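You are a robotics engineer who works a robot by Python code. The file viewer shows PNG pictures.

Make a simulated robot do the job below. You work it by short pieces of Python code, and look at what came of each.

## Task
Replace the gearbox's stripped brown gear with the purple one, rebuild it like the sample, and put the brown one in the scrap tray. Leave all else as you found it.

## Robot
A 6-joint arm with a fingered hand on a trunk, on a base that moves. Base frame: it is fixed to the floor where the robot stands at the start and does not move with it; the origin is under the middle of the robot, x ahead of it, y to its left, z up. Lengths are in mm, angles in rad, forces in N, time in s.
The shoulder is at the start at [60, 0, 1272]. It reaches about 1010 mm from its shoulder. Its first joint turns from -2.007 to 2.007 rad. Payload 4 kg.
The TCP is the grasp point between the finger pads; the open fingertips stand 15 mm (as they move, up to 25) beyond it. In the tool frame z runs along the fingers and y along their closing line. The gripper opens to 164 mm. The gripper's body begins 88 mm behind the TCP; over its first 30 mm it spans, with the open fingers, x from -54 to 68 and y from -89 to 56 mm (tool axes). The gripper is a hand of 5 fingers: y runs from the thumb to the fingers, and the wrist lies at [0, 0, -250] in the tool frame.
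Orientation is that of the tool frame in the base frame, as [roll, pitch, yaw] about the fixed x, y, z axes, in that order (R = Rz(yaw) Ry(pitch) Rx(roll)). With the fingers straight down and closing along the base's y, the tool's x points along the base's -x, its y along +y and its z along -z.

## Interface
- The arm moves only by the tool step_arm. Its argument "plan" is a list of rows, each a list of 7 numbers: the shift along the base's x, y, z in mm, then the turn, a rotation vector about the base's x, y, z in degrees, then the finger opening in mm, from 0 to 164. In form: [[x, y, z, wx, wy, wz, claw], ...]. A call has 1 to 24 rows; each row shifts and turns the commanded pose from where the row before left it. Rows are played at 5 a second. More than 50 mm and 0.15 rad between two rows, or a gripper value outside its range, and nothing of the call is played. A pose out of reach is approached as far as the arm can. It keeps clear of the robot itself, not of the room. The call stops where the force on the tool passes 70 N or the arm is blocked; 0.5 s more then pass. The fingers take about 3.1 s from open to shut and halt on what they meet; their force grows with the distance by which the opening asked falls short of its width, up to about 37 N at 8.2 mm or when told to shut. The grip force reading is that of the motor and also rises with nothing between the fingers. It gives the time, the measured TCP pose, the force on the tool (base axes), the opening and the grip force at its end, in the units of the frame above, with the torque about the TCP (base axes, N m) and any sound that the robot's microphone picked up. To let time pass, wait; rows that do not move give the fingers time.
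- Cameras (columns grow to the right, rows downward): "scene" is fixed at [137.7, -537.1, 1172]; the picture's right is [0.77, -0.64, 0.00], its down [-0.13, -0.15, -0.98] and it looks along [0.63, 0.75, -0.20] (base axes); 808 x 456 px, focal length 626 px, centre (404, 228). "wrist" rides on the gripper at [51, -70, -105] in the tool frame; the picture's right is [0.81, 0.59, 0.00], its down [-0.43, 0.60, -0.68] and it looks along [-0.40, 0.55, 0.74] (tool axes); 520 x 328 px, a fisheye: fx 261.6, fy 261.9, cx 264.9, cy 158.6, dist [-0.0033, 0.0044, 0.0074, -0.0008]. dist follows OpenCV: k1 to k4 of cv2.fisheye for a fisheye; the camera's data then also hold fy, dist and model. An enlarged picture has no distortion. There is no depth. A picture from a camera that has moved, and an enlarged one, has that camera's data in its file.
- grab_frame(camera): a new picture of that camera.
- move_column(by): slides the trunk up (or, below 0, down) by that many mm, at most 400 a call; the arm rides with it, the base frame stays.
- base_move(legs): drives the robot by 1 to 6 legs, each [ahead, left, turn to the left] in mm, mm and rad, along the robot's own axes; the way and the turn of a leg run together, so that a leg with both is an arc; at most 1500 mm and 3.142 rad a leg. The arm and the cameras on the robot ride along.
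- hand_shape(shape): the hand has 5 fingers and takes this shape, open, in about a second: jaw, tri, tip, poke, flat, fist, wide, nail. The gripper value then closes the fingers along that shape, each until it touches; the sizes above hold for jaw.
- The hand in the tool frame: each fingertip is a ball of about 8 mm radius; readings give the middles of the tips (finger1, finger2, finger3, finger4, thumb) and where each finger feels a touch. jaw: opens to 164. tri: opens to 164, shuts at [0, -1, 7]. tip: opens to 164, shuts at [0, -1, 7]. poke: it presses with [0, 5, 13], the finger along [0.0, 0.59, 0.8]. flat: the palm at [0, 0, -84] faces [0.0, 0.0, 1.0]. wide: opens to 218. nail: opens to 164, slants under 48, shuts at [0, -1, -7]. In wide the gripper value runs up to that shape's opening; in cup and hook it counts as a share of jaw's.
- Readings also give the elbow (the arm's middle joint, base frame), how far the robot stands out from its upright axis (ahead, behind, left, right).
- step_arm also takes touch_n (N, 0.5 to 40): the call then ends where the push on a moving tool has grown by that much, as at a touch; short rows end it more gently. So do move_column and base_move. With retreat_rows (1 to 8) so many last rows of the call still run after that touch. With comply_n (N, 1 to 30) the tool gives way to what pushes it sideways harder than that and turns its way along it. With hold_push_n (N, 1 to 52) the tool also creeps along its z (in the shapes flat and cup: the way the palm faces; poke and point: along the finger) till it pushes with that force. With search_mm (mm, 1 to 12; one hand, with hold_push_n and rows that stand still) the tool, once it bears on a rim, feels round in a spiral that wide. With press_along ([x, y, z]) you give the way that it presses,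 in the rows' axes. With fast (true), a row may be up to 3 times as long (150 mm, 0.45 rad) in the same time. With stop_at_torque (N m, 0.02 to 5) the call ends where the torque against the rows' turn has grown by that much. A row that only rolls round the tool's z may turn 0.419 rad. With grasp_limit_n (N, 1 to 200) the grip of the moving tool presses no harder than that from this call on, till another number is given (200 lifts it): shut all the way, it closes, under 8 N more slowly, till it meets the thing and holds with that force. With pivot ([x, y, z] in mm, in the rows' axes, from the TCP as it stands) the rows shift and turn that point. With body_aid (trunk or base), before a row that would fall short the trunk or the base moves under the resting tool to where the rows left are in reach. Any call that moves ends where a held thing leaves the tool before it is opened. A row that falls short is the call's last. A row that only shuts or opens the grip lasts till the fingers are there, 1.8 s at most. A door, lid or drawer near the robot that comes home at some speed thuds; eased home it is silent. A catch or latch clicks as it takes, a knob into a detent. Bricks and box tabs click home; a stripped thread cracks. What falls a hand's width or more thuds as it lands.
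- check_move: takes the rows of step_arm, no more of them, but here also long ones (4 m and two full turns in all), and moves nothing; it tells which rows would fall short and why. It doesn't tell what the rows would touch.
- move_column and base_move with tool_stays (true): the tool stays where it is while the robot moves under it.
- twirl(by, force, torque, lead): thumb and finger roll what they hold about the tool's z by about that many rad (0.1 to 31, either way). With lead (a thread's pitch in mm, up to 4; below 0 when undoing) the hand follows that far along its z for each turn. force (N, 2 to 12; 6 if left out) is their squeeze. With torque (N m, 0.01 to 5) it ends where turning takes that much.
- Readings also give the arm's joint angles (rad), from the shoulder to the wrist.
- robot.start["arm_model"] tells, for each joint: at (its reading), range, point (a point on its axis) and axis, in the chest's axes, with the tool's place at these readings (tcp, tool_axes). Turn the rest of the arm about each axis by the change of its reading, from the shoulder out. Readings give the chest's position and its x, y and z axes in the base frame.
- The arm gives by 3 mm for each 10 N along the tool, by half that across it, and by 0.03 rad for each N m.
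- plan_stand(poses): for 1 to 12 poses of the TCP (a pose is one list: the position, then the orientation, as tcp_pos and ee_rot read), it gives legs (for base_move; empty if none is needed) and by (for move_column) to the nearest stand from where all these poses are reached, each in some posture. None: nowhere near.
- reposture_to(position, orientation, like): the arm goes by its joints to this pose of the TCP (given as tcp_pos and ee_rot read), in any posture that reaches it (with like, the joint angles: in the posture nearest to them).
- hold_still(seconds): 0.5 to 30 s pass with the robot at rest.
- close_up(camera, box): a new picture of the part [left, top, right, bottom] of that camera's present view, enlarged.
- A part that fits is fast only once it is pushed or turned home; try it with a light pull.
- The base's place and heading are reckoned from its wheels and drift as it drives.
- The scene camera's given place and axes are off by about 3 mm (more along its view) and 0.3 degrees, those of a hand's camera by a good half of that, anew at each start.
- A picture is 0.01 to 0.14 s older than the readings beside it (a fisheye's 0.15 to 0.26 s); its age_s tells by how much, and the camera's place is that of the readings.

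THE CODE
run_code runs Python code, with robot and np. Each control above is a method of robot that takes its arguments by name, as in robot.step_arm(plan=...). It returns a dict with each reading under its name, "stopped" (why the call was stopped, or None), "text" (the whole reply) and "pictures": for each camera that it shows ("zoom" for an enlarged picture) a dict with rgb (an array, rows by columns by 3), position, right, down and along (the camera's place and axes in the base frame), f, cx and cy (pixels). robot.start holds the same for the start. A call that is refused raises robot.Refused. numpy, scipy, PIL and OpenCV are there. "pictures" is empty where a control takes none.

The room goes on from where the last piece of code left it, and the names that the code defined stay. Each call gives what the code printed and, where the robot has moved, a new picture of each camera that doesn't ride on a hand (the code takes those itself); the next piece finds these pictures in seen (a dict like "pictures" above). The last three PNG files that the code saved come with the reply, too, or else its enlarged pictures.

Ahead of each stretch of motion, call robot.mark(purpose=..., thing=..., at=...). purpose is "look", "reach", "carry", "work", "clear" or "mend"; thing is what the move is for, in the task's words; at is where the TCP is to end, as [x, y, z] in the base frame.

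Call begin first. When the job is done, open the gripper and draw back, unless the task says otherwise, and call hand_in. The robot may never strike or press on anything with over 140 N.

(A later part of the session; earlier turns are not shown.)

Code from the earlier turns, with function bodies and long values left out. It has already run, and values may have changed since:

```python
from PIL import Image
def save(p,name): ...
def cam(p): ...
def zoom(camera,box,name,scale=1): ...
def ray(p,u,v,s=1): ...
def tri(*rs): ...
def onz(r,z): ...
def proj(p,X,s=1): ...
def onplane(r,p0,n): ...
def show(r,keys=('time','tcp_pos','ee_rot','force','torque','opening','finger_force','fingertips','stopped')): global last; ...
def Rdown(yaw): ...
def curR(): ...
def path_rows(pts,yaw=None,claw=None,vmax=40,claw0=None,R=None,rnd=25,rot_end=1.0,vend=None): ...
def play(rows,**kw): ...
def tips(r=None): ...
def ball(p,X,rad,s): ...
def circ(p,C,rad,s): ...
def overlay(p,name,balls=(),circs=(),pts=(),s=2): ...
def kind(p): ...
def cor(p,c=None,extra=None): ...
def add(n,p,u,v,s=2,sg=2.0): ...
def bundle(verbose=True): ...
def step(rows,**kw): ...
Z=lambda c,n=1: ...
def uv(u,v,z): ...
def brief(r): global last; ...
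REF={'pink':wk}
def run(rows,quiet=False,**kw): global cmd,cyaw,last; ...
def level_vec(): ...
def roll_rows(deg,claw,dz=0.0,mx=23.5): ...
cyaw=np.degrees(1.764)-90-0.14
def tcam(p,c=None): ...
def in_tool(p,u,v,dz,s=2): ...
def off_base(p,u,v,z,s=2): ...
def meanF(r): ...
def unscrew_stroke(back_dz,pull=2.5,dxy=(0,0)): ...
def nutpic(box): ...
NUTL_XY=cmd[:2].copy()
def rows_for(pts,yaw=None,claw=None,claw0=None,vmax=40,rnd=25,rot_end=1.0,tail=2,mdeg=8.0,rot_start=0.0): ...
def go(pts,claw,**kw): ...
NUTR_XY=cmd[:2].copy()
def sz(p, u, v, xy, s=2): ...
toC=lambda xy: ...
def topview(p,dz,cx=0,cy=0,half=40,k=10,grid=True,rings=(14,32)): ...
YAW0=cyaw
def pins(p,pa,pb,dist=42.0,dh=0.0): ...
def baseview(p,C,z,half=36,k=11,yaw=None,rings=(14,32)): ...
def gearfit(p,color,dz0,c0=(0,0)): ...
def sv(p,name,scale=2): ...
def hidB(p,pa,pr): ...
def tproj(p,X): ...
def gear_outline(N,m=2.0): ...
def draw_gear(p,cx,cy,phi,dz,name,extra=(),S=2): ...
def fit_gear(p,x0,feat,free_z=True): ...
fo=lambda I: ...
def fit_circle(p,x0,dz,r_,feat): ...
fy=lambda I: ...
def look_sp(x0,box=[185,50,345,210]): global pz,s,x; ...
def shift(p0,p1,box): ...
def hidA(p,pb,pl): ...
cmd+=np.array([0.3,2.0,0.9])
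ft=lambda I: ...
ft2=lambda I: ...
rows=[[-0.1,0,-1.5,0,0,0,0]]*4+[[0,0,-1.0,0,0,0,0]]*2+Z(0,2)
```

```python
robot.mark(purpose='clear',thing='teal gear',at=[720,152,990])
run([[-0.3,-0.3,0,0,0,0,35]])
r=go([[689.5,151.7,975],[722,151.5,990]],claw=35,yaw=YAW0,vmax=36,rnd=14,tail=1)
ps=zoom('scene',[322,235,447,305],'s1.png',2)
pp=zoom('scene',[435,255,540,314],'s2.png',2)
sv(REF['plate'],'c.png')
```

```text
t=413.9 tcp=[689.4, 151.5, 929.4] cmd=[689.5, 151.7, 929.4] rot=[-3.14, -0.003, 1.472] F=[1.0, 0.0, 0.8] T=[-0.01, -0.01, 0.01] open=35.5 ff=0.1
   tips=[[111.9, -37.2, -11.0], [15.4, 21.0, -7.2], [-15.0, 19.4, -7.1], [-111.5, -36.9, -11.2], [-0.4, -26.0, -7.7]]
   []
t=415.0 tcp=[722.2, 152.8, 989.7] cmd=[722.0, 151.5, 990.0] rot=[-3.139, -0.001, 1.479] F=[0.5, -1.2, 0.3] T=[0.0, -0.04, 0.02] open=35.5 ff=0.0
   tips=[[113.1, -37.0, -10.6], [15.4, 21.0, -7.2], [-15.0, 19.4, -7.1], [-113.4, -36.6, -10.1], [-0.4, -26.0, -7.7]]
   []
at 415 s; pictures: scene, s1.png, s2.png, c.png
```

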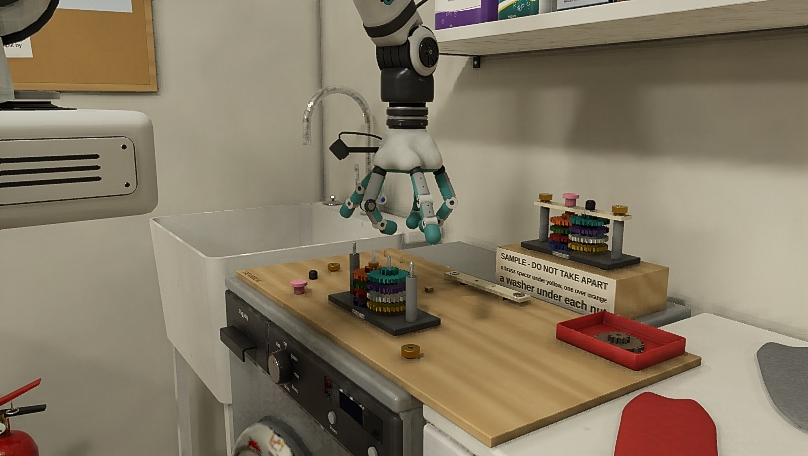

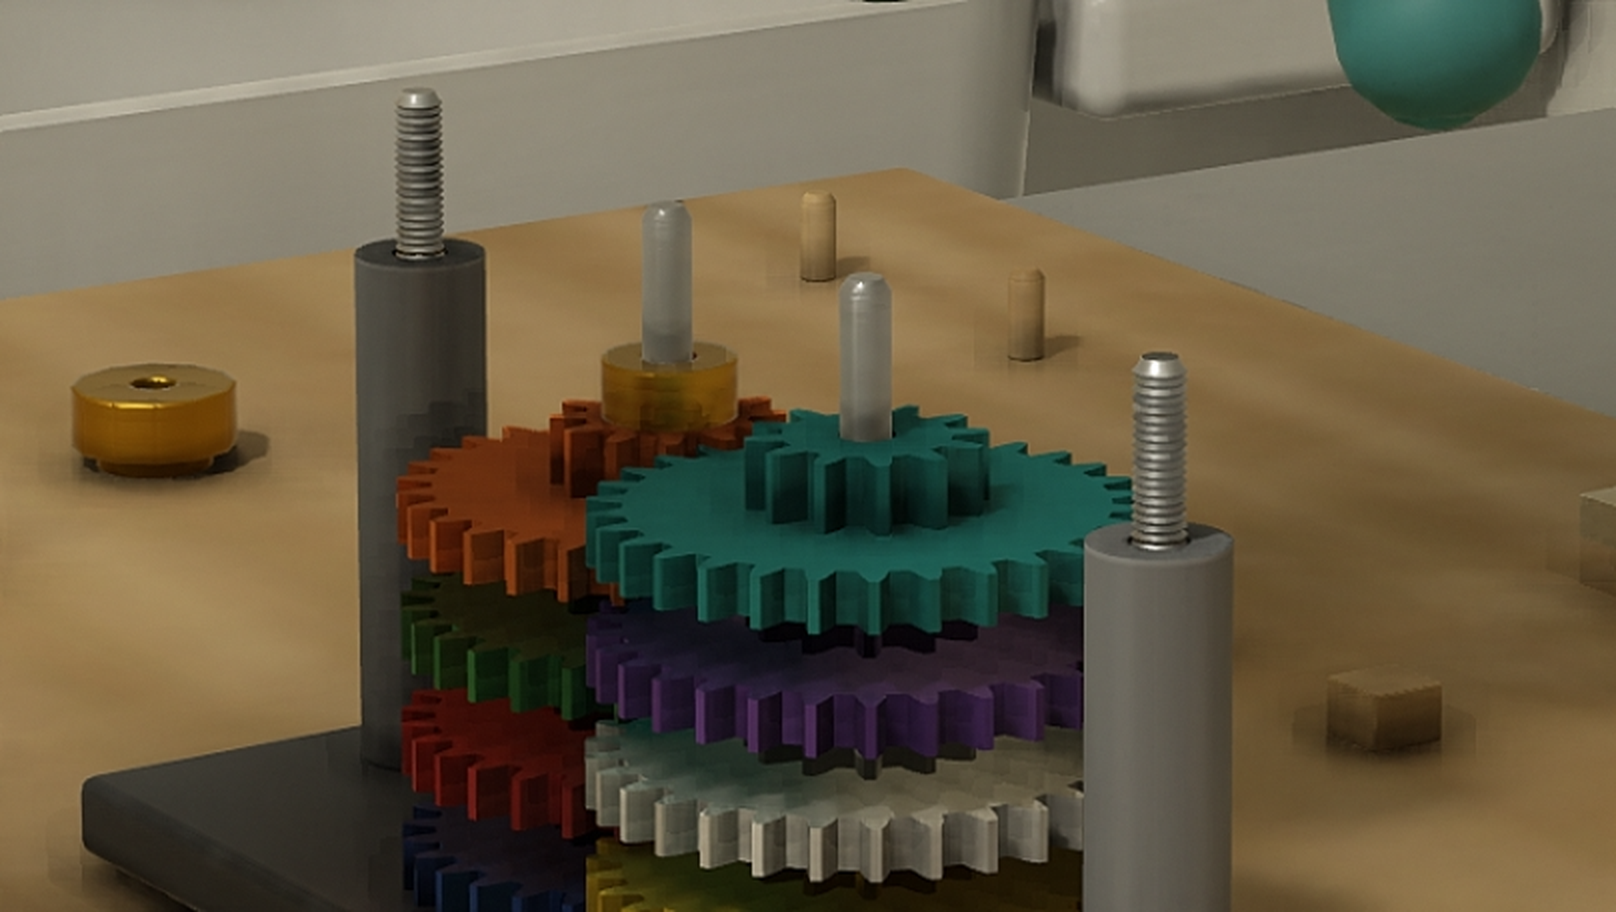

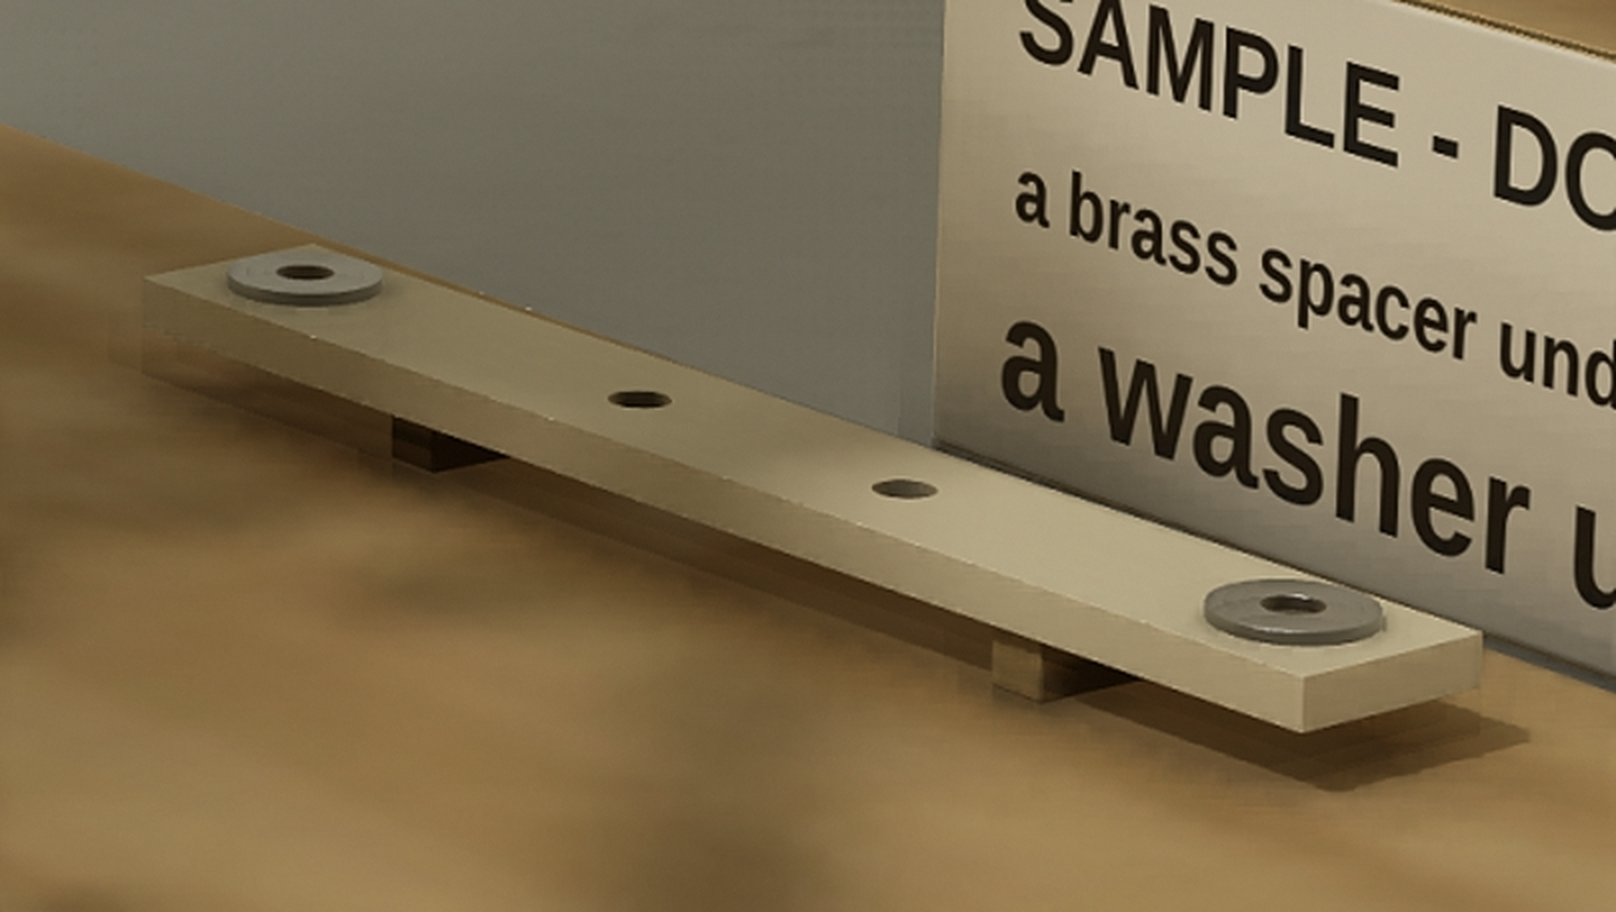

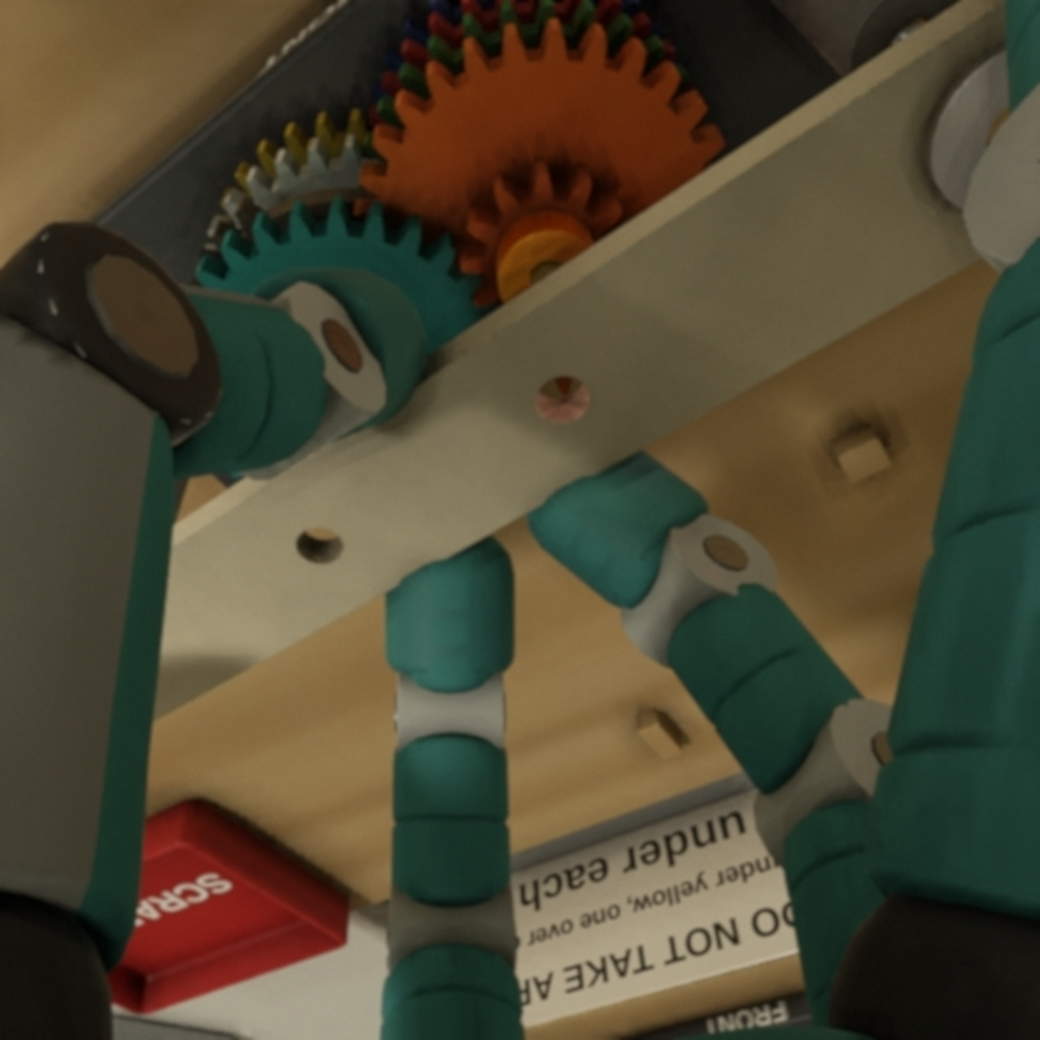

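```python
c=cor(pp)
for z in (873.3,874.0):
    hA=onz(ray(c,639.5,399.5,2),z); hB=onz(ray(c,904.5,489,2),z); wL=onz(ray(c,305,271.5,2),z+1.5); wR=onz(ray(c,1293,604,2),z+1.5)
    C1=onz(ray(c,144,278,2),z); C2=onz(ray(c,313,244,2),z); C3=onz(ray(c,1304,677,2),z); C4=onz(ray(c,1481,632,2),z)
    print(z,hA,hB,wL,wR,np.linalg.norm(hA-hB),np.linalg.norm(wL-wR))
    print(C1,C2,C3,C4,(C1+C2+C3+C4)/4,np.degrees(np.arctan2(*((C1+C2-C3-C4)[[0,1]]))),np.linalg.norm(C3-C4),np.linalg.norm(C1-C3))
    print('wash line',np.degrees(np.arctan2(*(wL-wR)[:2])),(wL+wR)/2,(hA+hB)/2)
print(cmd,cyaw)
sv(REF['plate_s'],'c.png')
```

```text
873.3 [899.6 175.8 873.3] [896.4 133.6 873.3] [904.7 233.9 874.8] [892.5  76.9 874.8] 42.3211531033832 157.47329932404415
[892.1 247.7 873.3] [917.9 245.9 873.3] [877.9  63.2 873.3] [903.7  61.4 873.3] [897.9  154.55 873.3 ] 4.401080112714277 25.862714474702834 185.04564301814835
wash line 4.443354307199095 [898.6 155.4 874.8] [898.  154.7 873.3]
874.0 [897.8 174.1 874. ] [894.6 132.  874. ] [902.9 232.1 875.5] [890.8  75.5 875.5] 42.22144005123462 157.06676924161903
[890.4 245.8 874. ] [916.1 244.1 874. ] [876.2  61.8 874. ] [901.9  60.  874. ] [896.15  152.925 874.   ] 4.411798268215579 25.76295790471266 184.54712135386995
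wash line 4.418289828894251 [896.85 153.8  875.5 ] [896.2  153.05 874.  ]
[722.  151.5 990. ] -5.472255305886279
at 415 s; pictures: c.png
```

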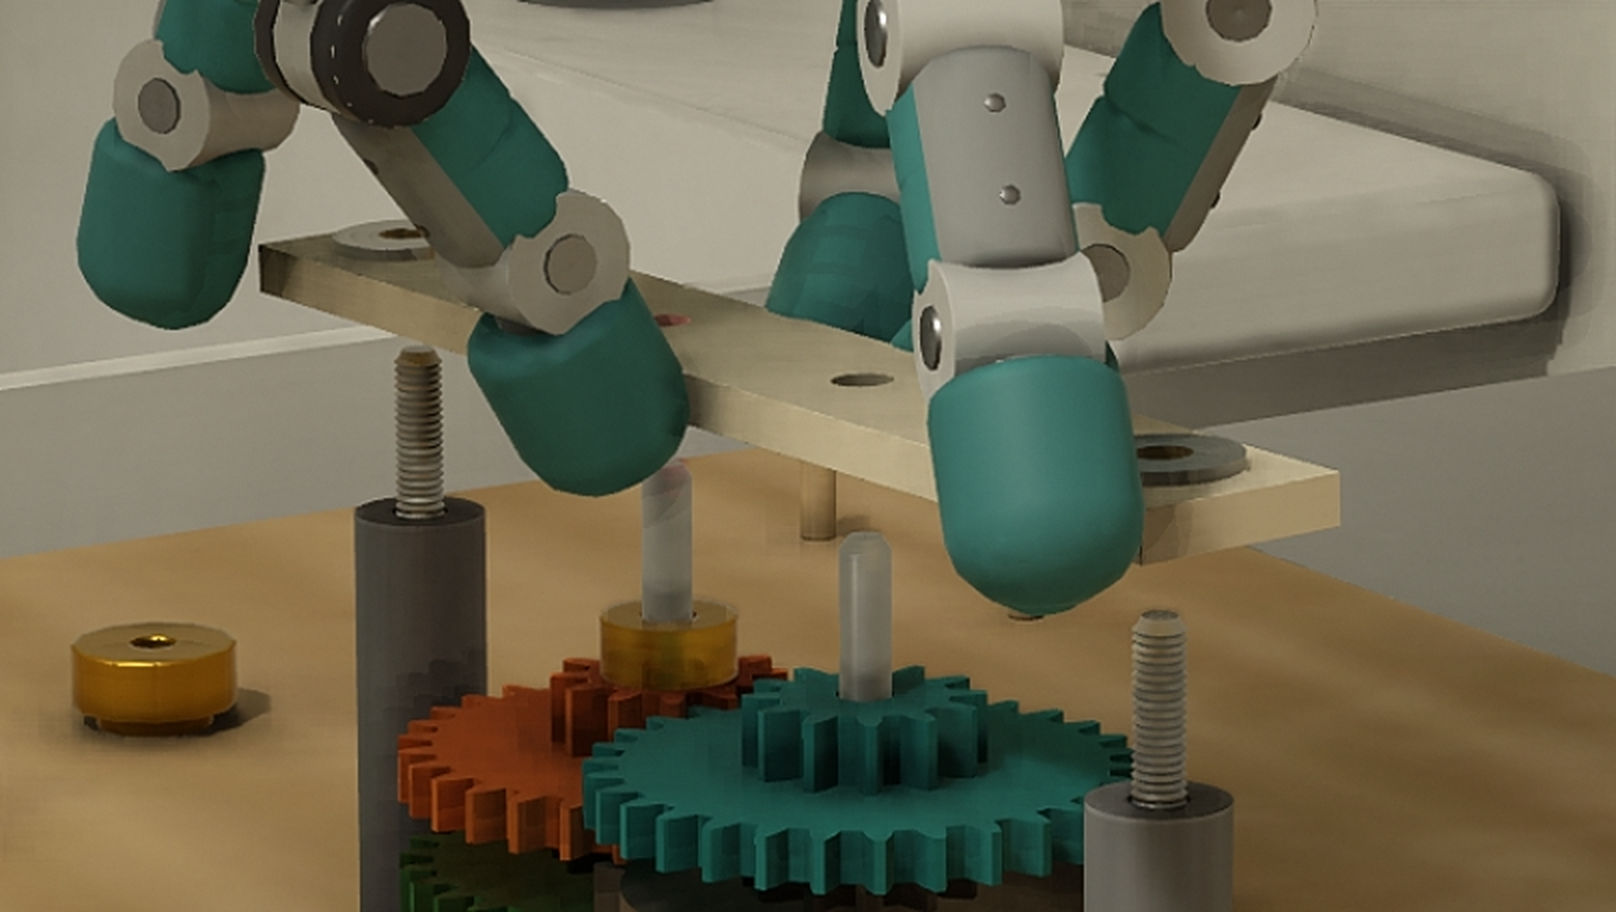

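```python
robot.mark(purpose='reach',thing='top plate with washers',at=[896.6,151.2,877.6])
r=robot.hand_shape(shape='tip'); brief(r)
r=go([[790,151.3,986],[815,151.2,945],[896.6,151.2,915],[896.6,151.2,896]],claw=50,yaw=-4.55,vmax=16,rnd=20,tail=3)
pw=zoom('wrist',[150,0,450,300],'w1.png',2)
pp=zoom('scene',[435,245,540,304],'s2.png',2)
```

```text
t=415.9 tcp=[722.3, 152.8, 989.4] cmd=[722.0, 151.5, 990.0] rot=[-3.139, -0.001, 1.479] F=[-0.2, 0.8, 0.2] T=[-0.01, 0.0, 0.0] open=157.0 ff=0.0
   tips=[[113.1, -37.0, -10.6], [51.1, 70.5, 6.3], [-51.7, 70.6, 8.1], [-113.4, -36.6, -10.1], [-0.1, -89.3, 6.9]]
   []
t=420.4 tcp=[897.9, 151.9, 896.4] cmd=[896.6, 151.2, 896.0] rot=[-3.138, -0.005, 1.496] F=[0.0, 0.0, 0.3] T=[-0.04, 0.01, 0.01] open=49.6 ff=0.1
   tips=[[112.9, -35.8, -10.9], [19.3, 26.4, 6.2], [-19.2, 27.1, 7.5], [-110.3, -36.0, -9.1], [0.0, -32.5, 7.3]]
   ['mean force: [0.1, -0.08, 0.27]']
at 420 s; pictures: scene, w1.png, s2.png
```

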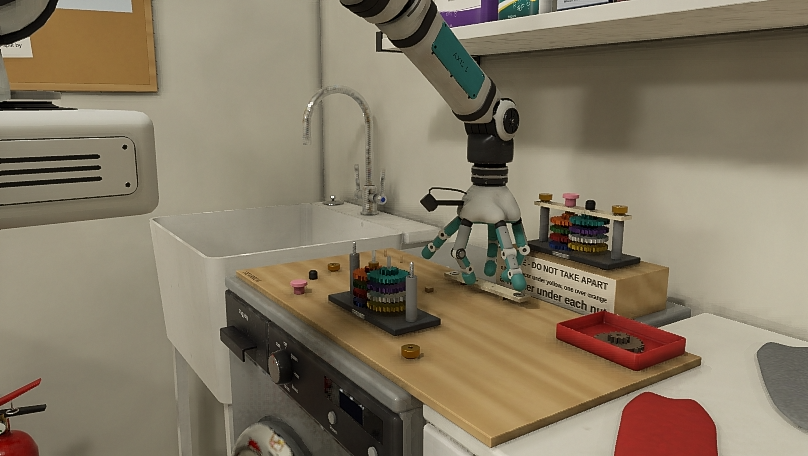

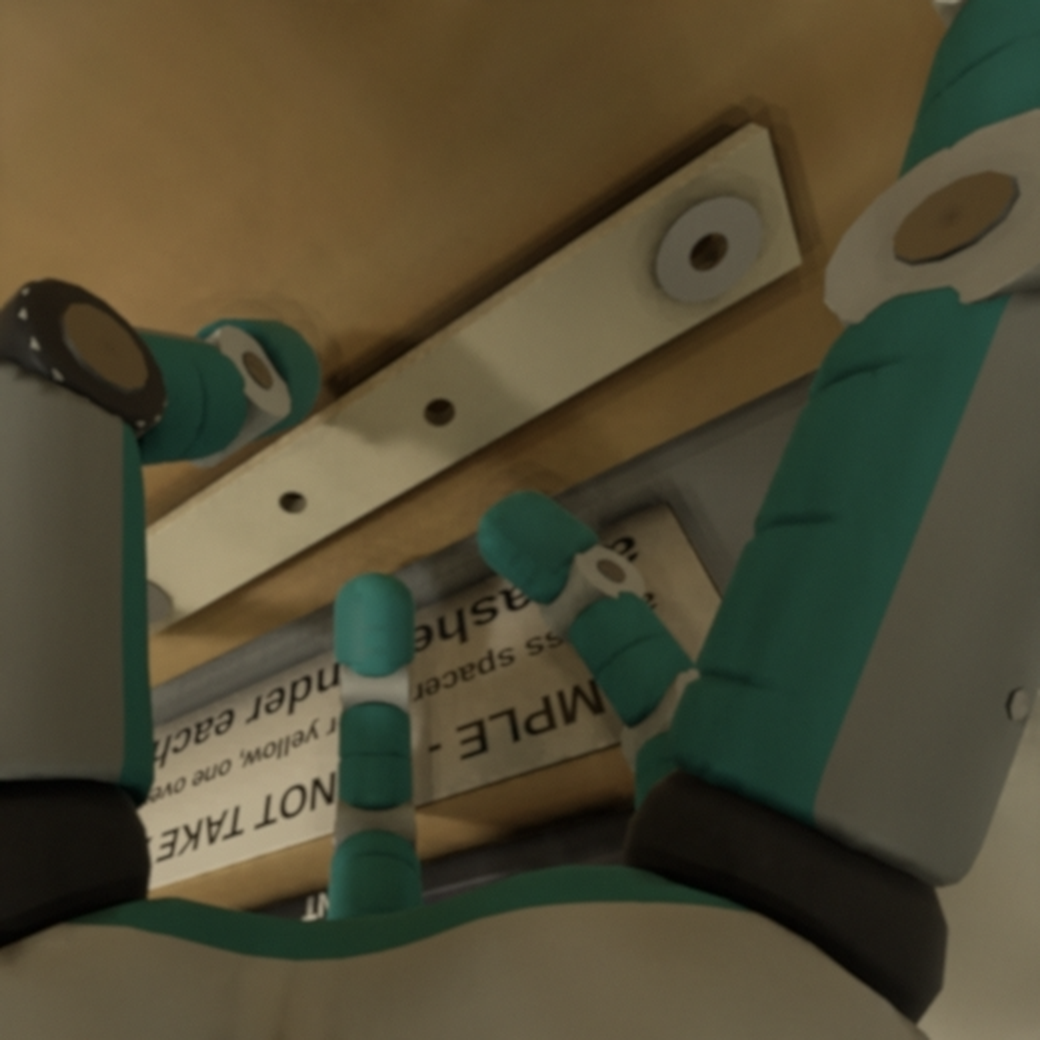

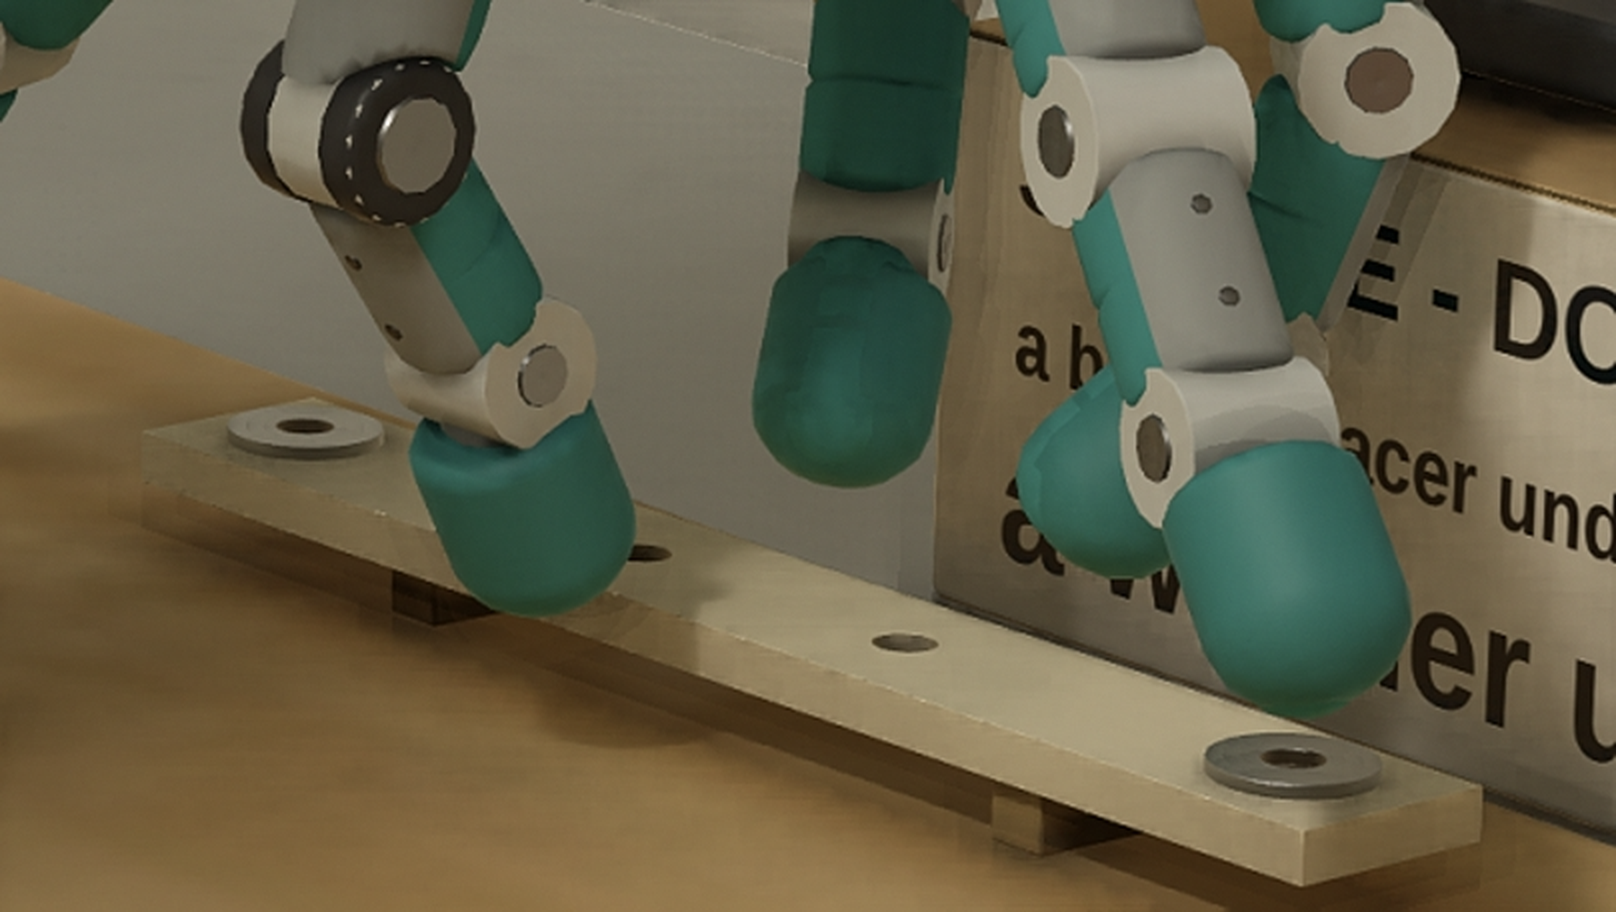

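```python
dz,a,b=pins(pw,(439.5,412),(292,502.5)); print(dz,a,b,(a+b)/2,np.degrees(np.arctan2(*(a-b)[::-1])))
for d in (21.5,22.5):
    A_=in_tool(pw,439.5,412,d);B_=in_tool(pw,292,502.5,d);W_=in_tool(pw,708.5,251,d-1.7); c1=in_tool(pw,755,124,d);c2=in_tool(pw,801,265,d)
    print(d,A_.round(2),B_.round(2),W_.round(2),c1.round(1),c2.round(1),np.degrees(np.arctan2(*(W_-B_)[1::-1])))
pq=robot.close_up(camera='wrist',box=[330,60,410,140])['pictures']['zoom']
Image.fromarray(pq['rgb']).resize((1040,1040),Image.LANCZOS).save('a.png')
print('ref',pins(REF['plate'],(562,399),(319,545)))
```

```text
18.973156634537226 [19.58181214 -3.72434807] [-22.41818775  -3.72129184] [-1.4181878  -3.72281995] -0.004169258639804374
21.5 [18.99 -2.37 21.5 ] [-23.86  -2.37  21.5 ] [76.9  -2.57 19.8 ] [ 89.4 -17.3  21.5] [90.7 11.2 21.5] -0.11631466594539401
22.5 [18.75 -1.84 22.5 ] [-24.43  -1.83  22.5 ] [77.13 -2.03 20.8 ] [ 89.8 -16.9  22.5] [91.  11.8 22.5] -0.11223937165947936
ref (1.773791825392955, array([20.08963384, -4.60809743]), array([-21.90476471,  -3.92217456]))
at 420 s; pictures: a.png
```

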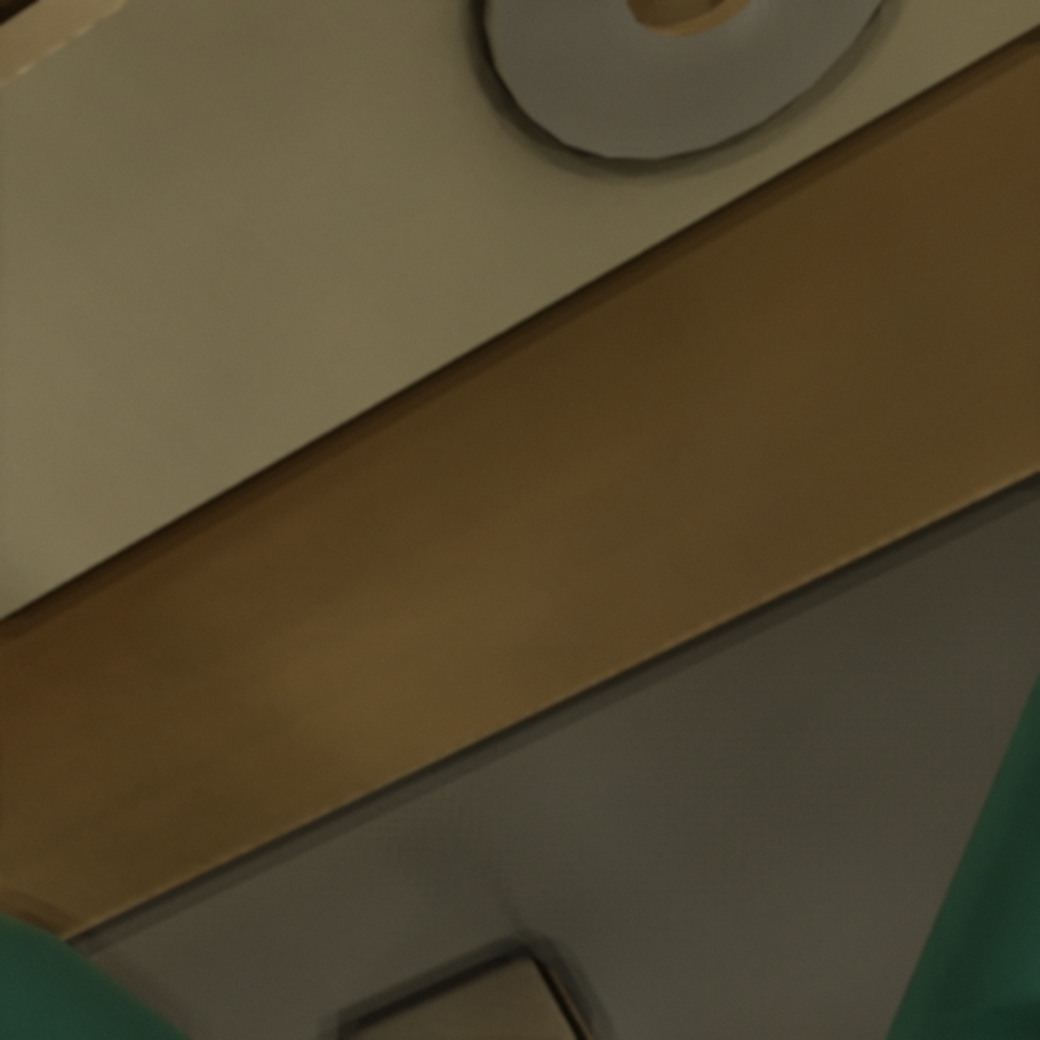

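```python
r=go([[897.0,149.7,886],[897.0,149.7,877.8]],claw=50,vmax=8,rnd=4,tail=1,touch_n=4)
r=run(Z(0,3),grasp_limit_n=12)
pw=zoom('wrist',[150,0,450,300],'w1.png',2)
pp=zoom('scene',[435,255,540,314],'s2.png',2)
```

```text
t=421.6 tcp=[896.4, 150.9, 878.0] cmd=[897.0, 149.7, 877.8] rot=[-3.138, -0.005, 1.496] F=[0.6, -0.7, 1.1] T=[-0.04, -0.07, 0.03] open=49.5 ff=0.0
   tips=[[112.9, -35.8, -10.9], [19.4, 26.3, 6.9], [-18.6, 25.8, 7.6], [-110.3, -36.0, -9.1], [0.0, -32.5, 7.3]]
   ['touch: [-, [16.2, 28.0, 15.9], [-19.3, 26.6, 16.0], -, -]']
t=423.8 tcp=[897.2, 151.3, 876.9] cmd=[897.0, 149.7, 877.8] rot=[-3.136, -0.005, 1.496] F=[-0.5, 0.8, -0.3] T=[-0.01, 0.0, -0.03] open=27.0 ff=12.1
   tips=[[97.4, -31.8, 1.3], [11.5, 17.2, 6.1], [-12.3, 17.0, 7.0], [-99.9, -32.8, -0.2], [-0.1, -19.1, 6.3]]
   ['mean force: [0.26, 0.16, 1.49]', 'touch: [-, [10.9, 11.0, 5.5], [-11.4, 10.7, 5.8], -, [0.9, -15.5, 7.5]]']
at 424 s; pictures: scene, w1.png, s2.png
```

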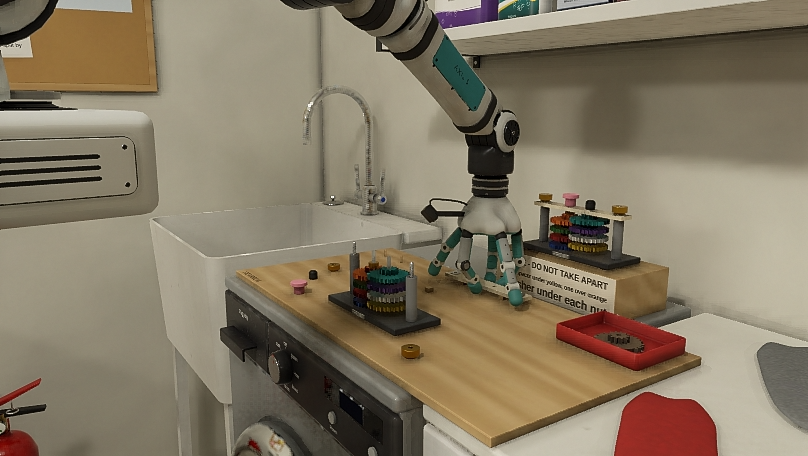

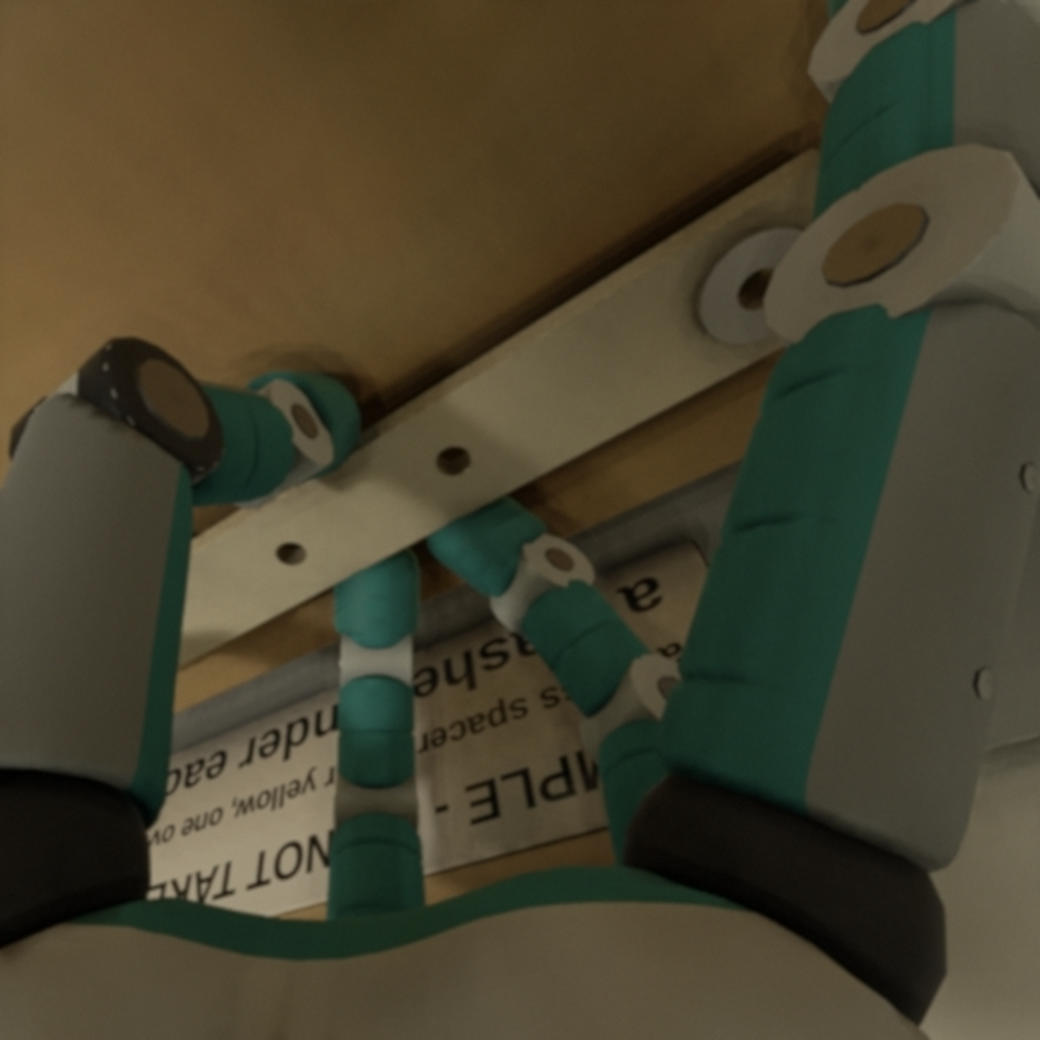

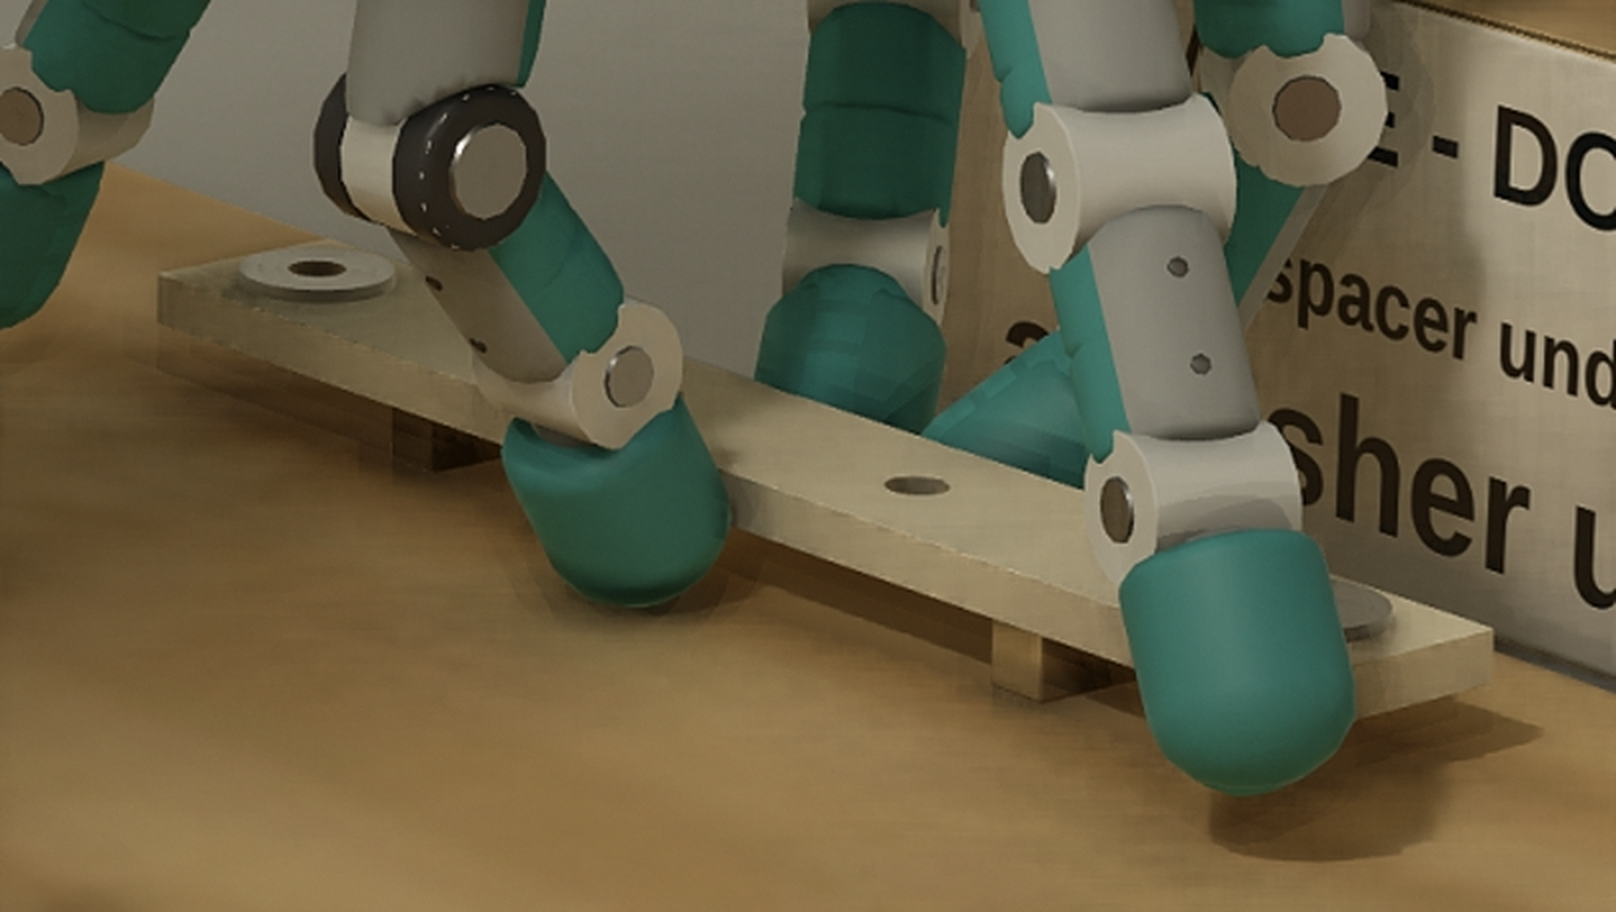

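```python
robot.mark(purpose='carry',thing='top plate with washers',at=[693.4,173.6,946.0])
r=go([[897.0,149.7,900],[815,160,945],[775,166,978],[693.4,173.6,978],[693.4,173.6,970]],claw=0,yaw=YAW0,vmax=18,rnd=18,tail=3)
ps=zoom('scene',[322,215,447,285],'s1.png',2)
pw=zoom('wrist',[170,10,410,250],'w1.png',2)
```

```text
t=428.4 tcp=[693.9, 174.3, 968.7] cmd=[693.4, 173.6, 970.0] rot=[-3.139, -0.003, 1.481] F=[0.3, 0.0, -0.2] T=[0.02, 0.0, 0.01] open=26.3 ff=12.3
   tips=[[90.0, -29.5, 5.0], [13.3, 16.2, 6.4], [-12.2, 16.5, 5.9], [-98.7, -32.5, -0.1], [-0.1, -21.1, 5.8]]
   ['mean force: [0.01, -0.04, -0.48]', 'touch: [-, [12.2, 9.6, 5.9], [-12.6, 10.4, 5.6], -, [0.2, -16.4, 6.2]]']
at 428 s; pictures: scene, s1.png, w1.png
```

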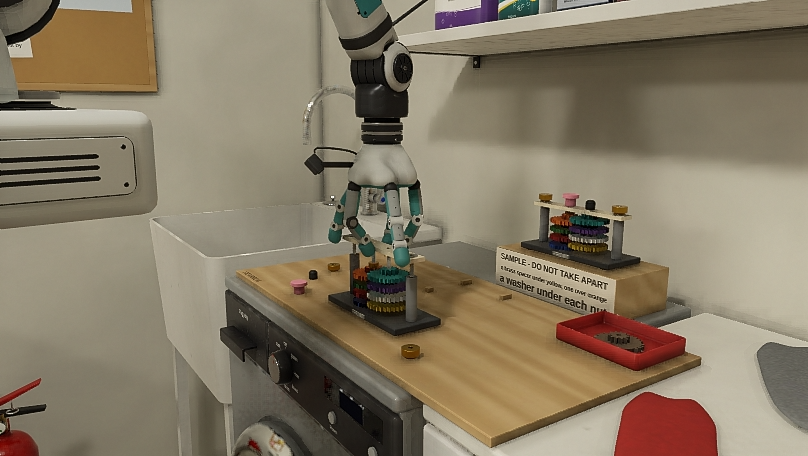

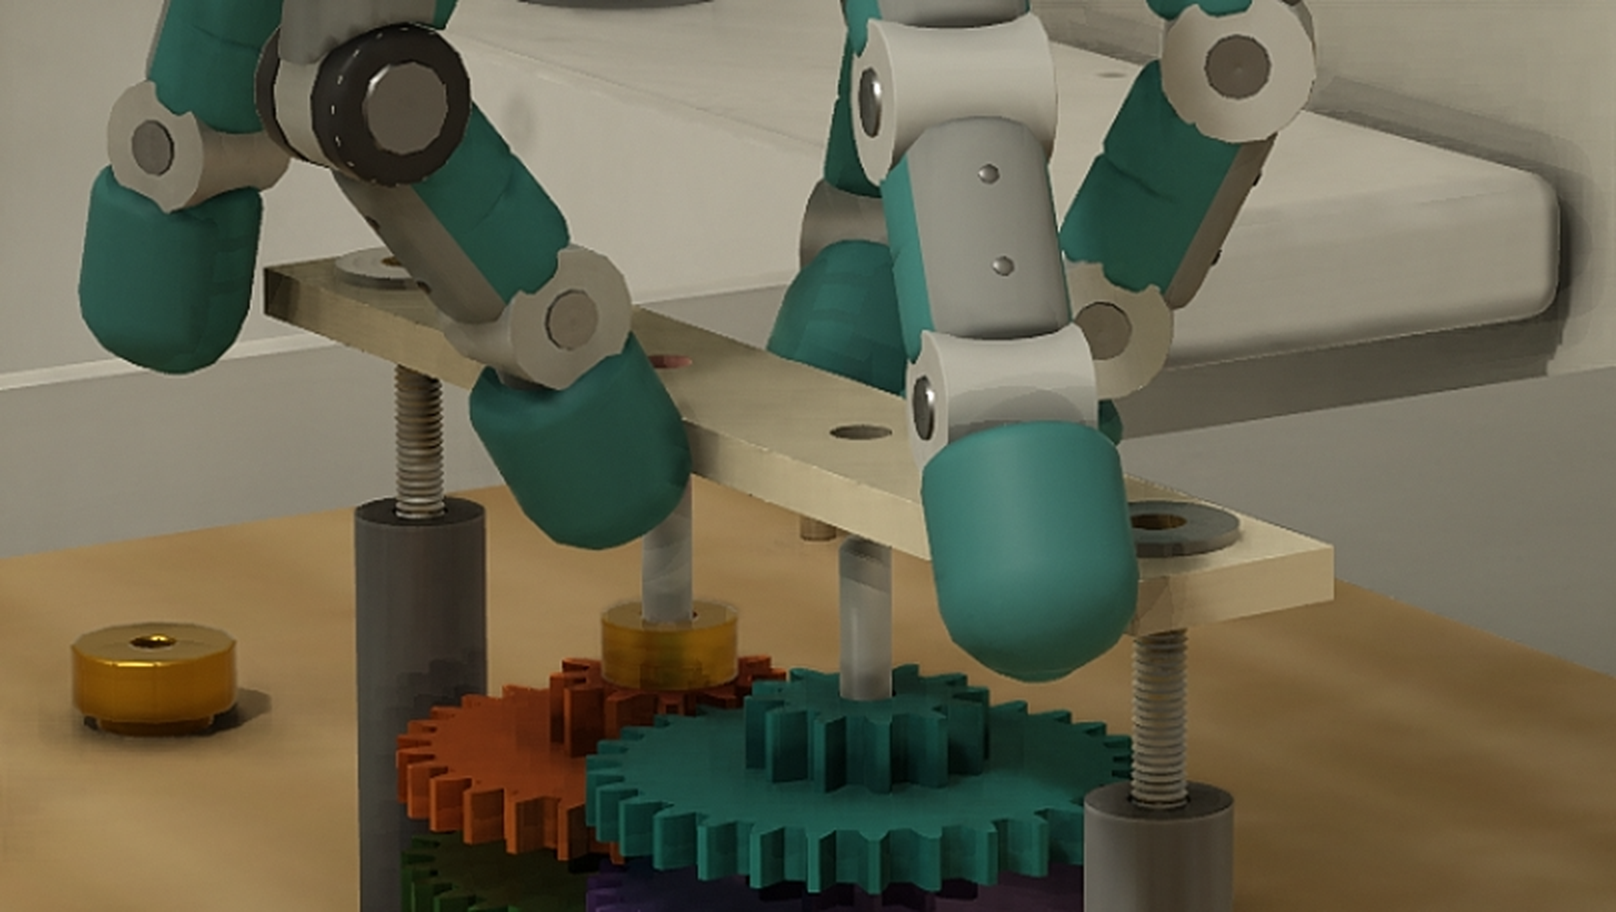

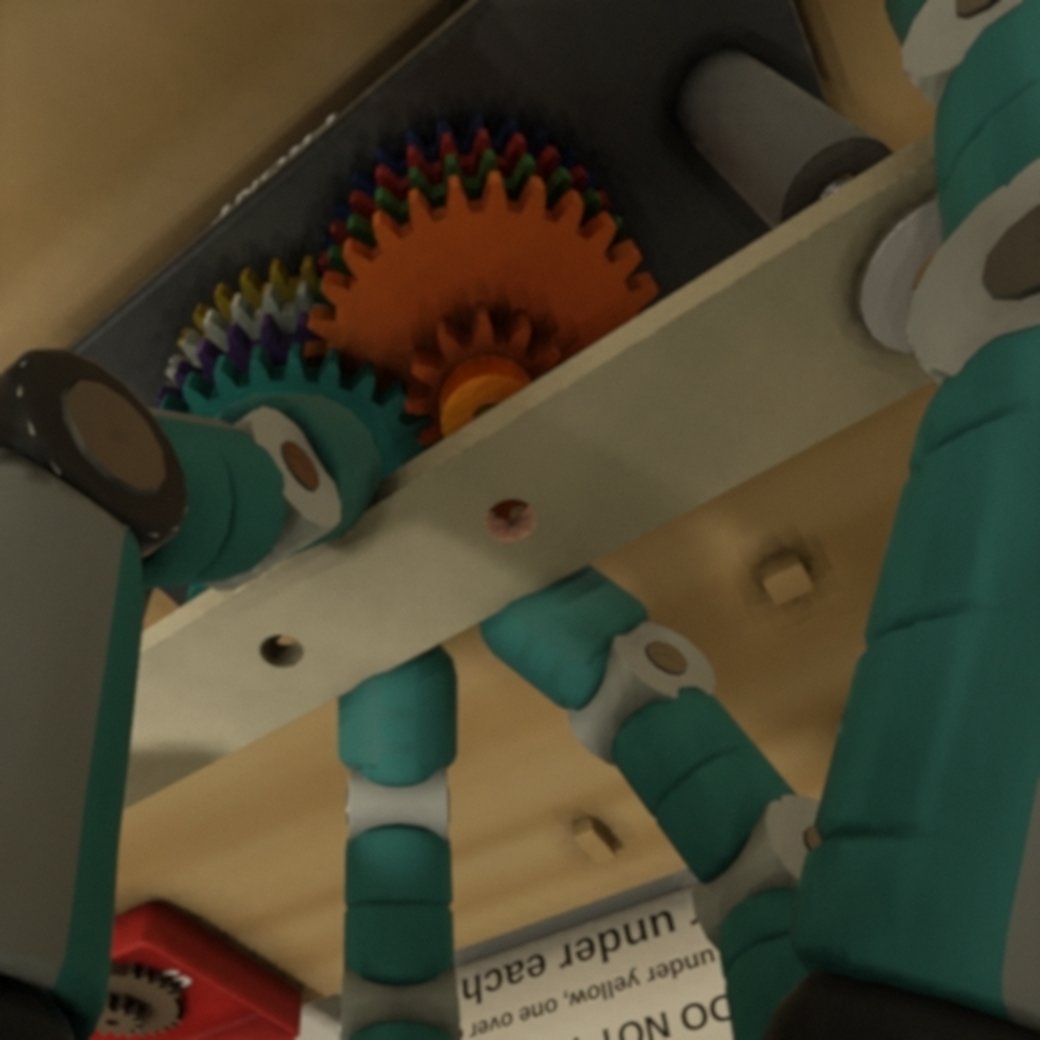

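```python
pz=robot.close_up(camera='wrist',box=[225,30,345,150])['pictures']['zoom']
x,f=fit_gear(pz,[21,-3,30,48.5],fo); print('orange',x,f)
draw_gear(pz,*x[:3],x[3],'a.png',extra=[(x[0],x[1],x[3]-15,8)])
print('holes',pins(pw,(511,520),(281.5,651)))
for d in (x[3]-45.8,2.6): print(d,in_tool(pw,511,520,d).round(2),in_tool(pw,281.5,651,d+0.3).round(2))
xr,f=fit_gear(REF['plate'],[21,-3,30,53],fo); print('ref orange',xr,f,'ref hole A',in_tool(REF['plate'],562,399,xr[3]-(45.8+5.0)))
Lxy=np.array(NUTL_XY);Rxy=np.array(NUTR_XY); Axy=Rxy+(Lxy-Rxy)*99.2/156.4; Bxy=Rxy+(Lxy-Rxy)*57.2/156.4
print('tips',sz(ps,418,350,Lxy),sz(ps,666,465,Axy),sz(ps,865,537,Bxy),sz(ps,1160,615,Rxy))
print('holes',sz(ps,409,261,Lxy),sz(ps,663,361,Axy),sz(ps,860.5,432,Bxy),sz(ps,1158,521,Rxy))
p2=zoom('scene',[335,225,385,253],'b.png',2)
p3=zoom('scene',[380,240,430,268],'c.png',2)
```

```text
orange [19.8664745  -3.27339694 42.22703867 50.82168109] -0.27679100895306236
holes (1.7858902796903209, array([20.37639957, -2.83744978]), array([-21.62324455,  -3.01034644]))
5.021681093315166 [19.52 -0.8   5.02] [-23.94  -0.79   5.32]
2.6 [20.16 -2.33  2.6 ] [-22.35  -2.31   2.9 ]
ref orange [20.77392729 -4.21143932 30.58378619 52.35444206] -0.22147622458431604 ref hole A [20.14833678 -4.74244197  1.55444206]
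tips (np.float64(957.0), 0.0) (np.float64(953.8), -0.1) (np.float64(953.8), -0.1) (np.float64(957.0), -0.1)
holes (np.float64(968.1), -0.9) (np.float64(966.2), -0.4) (np.float64(965.9), -0.5) (np.float64(967.3), -0.4)
at 428 s; pictures: a.png, b.png, c.png
```

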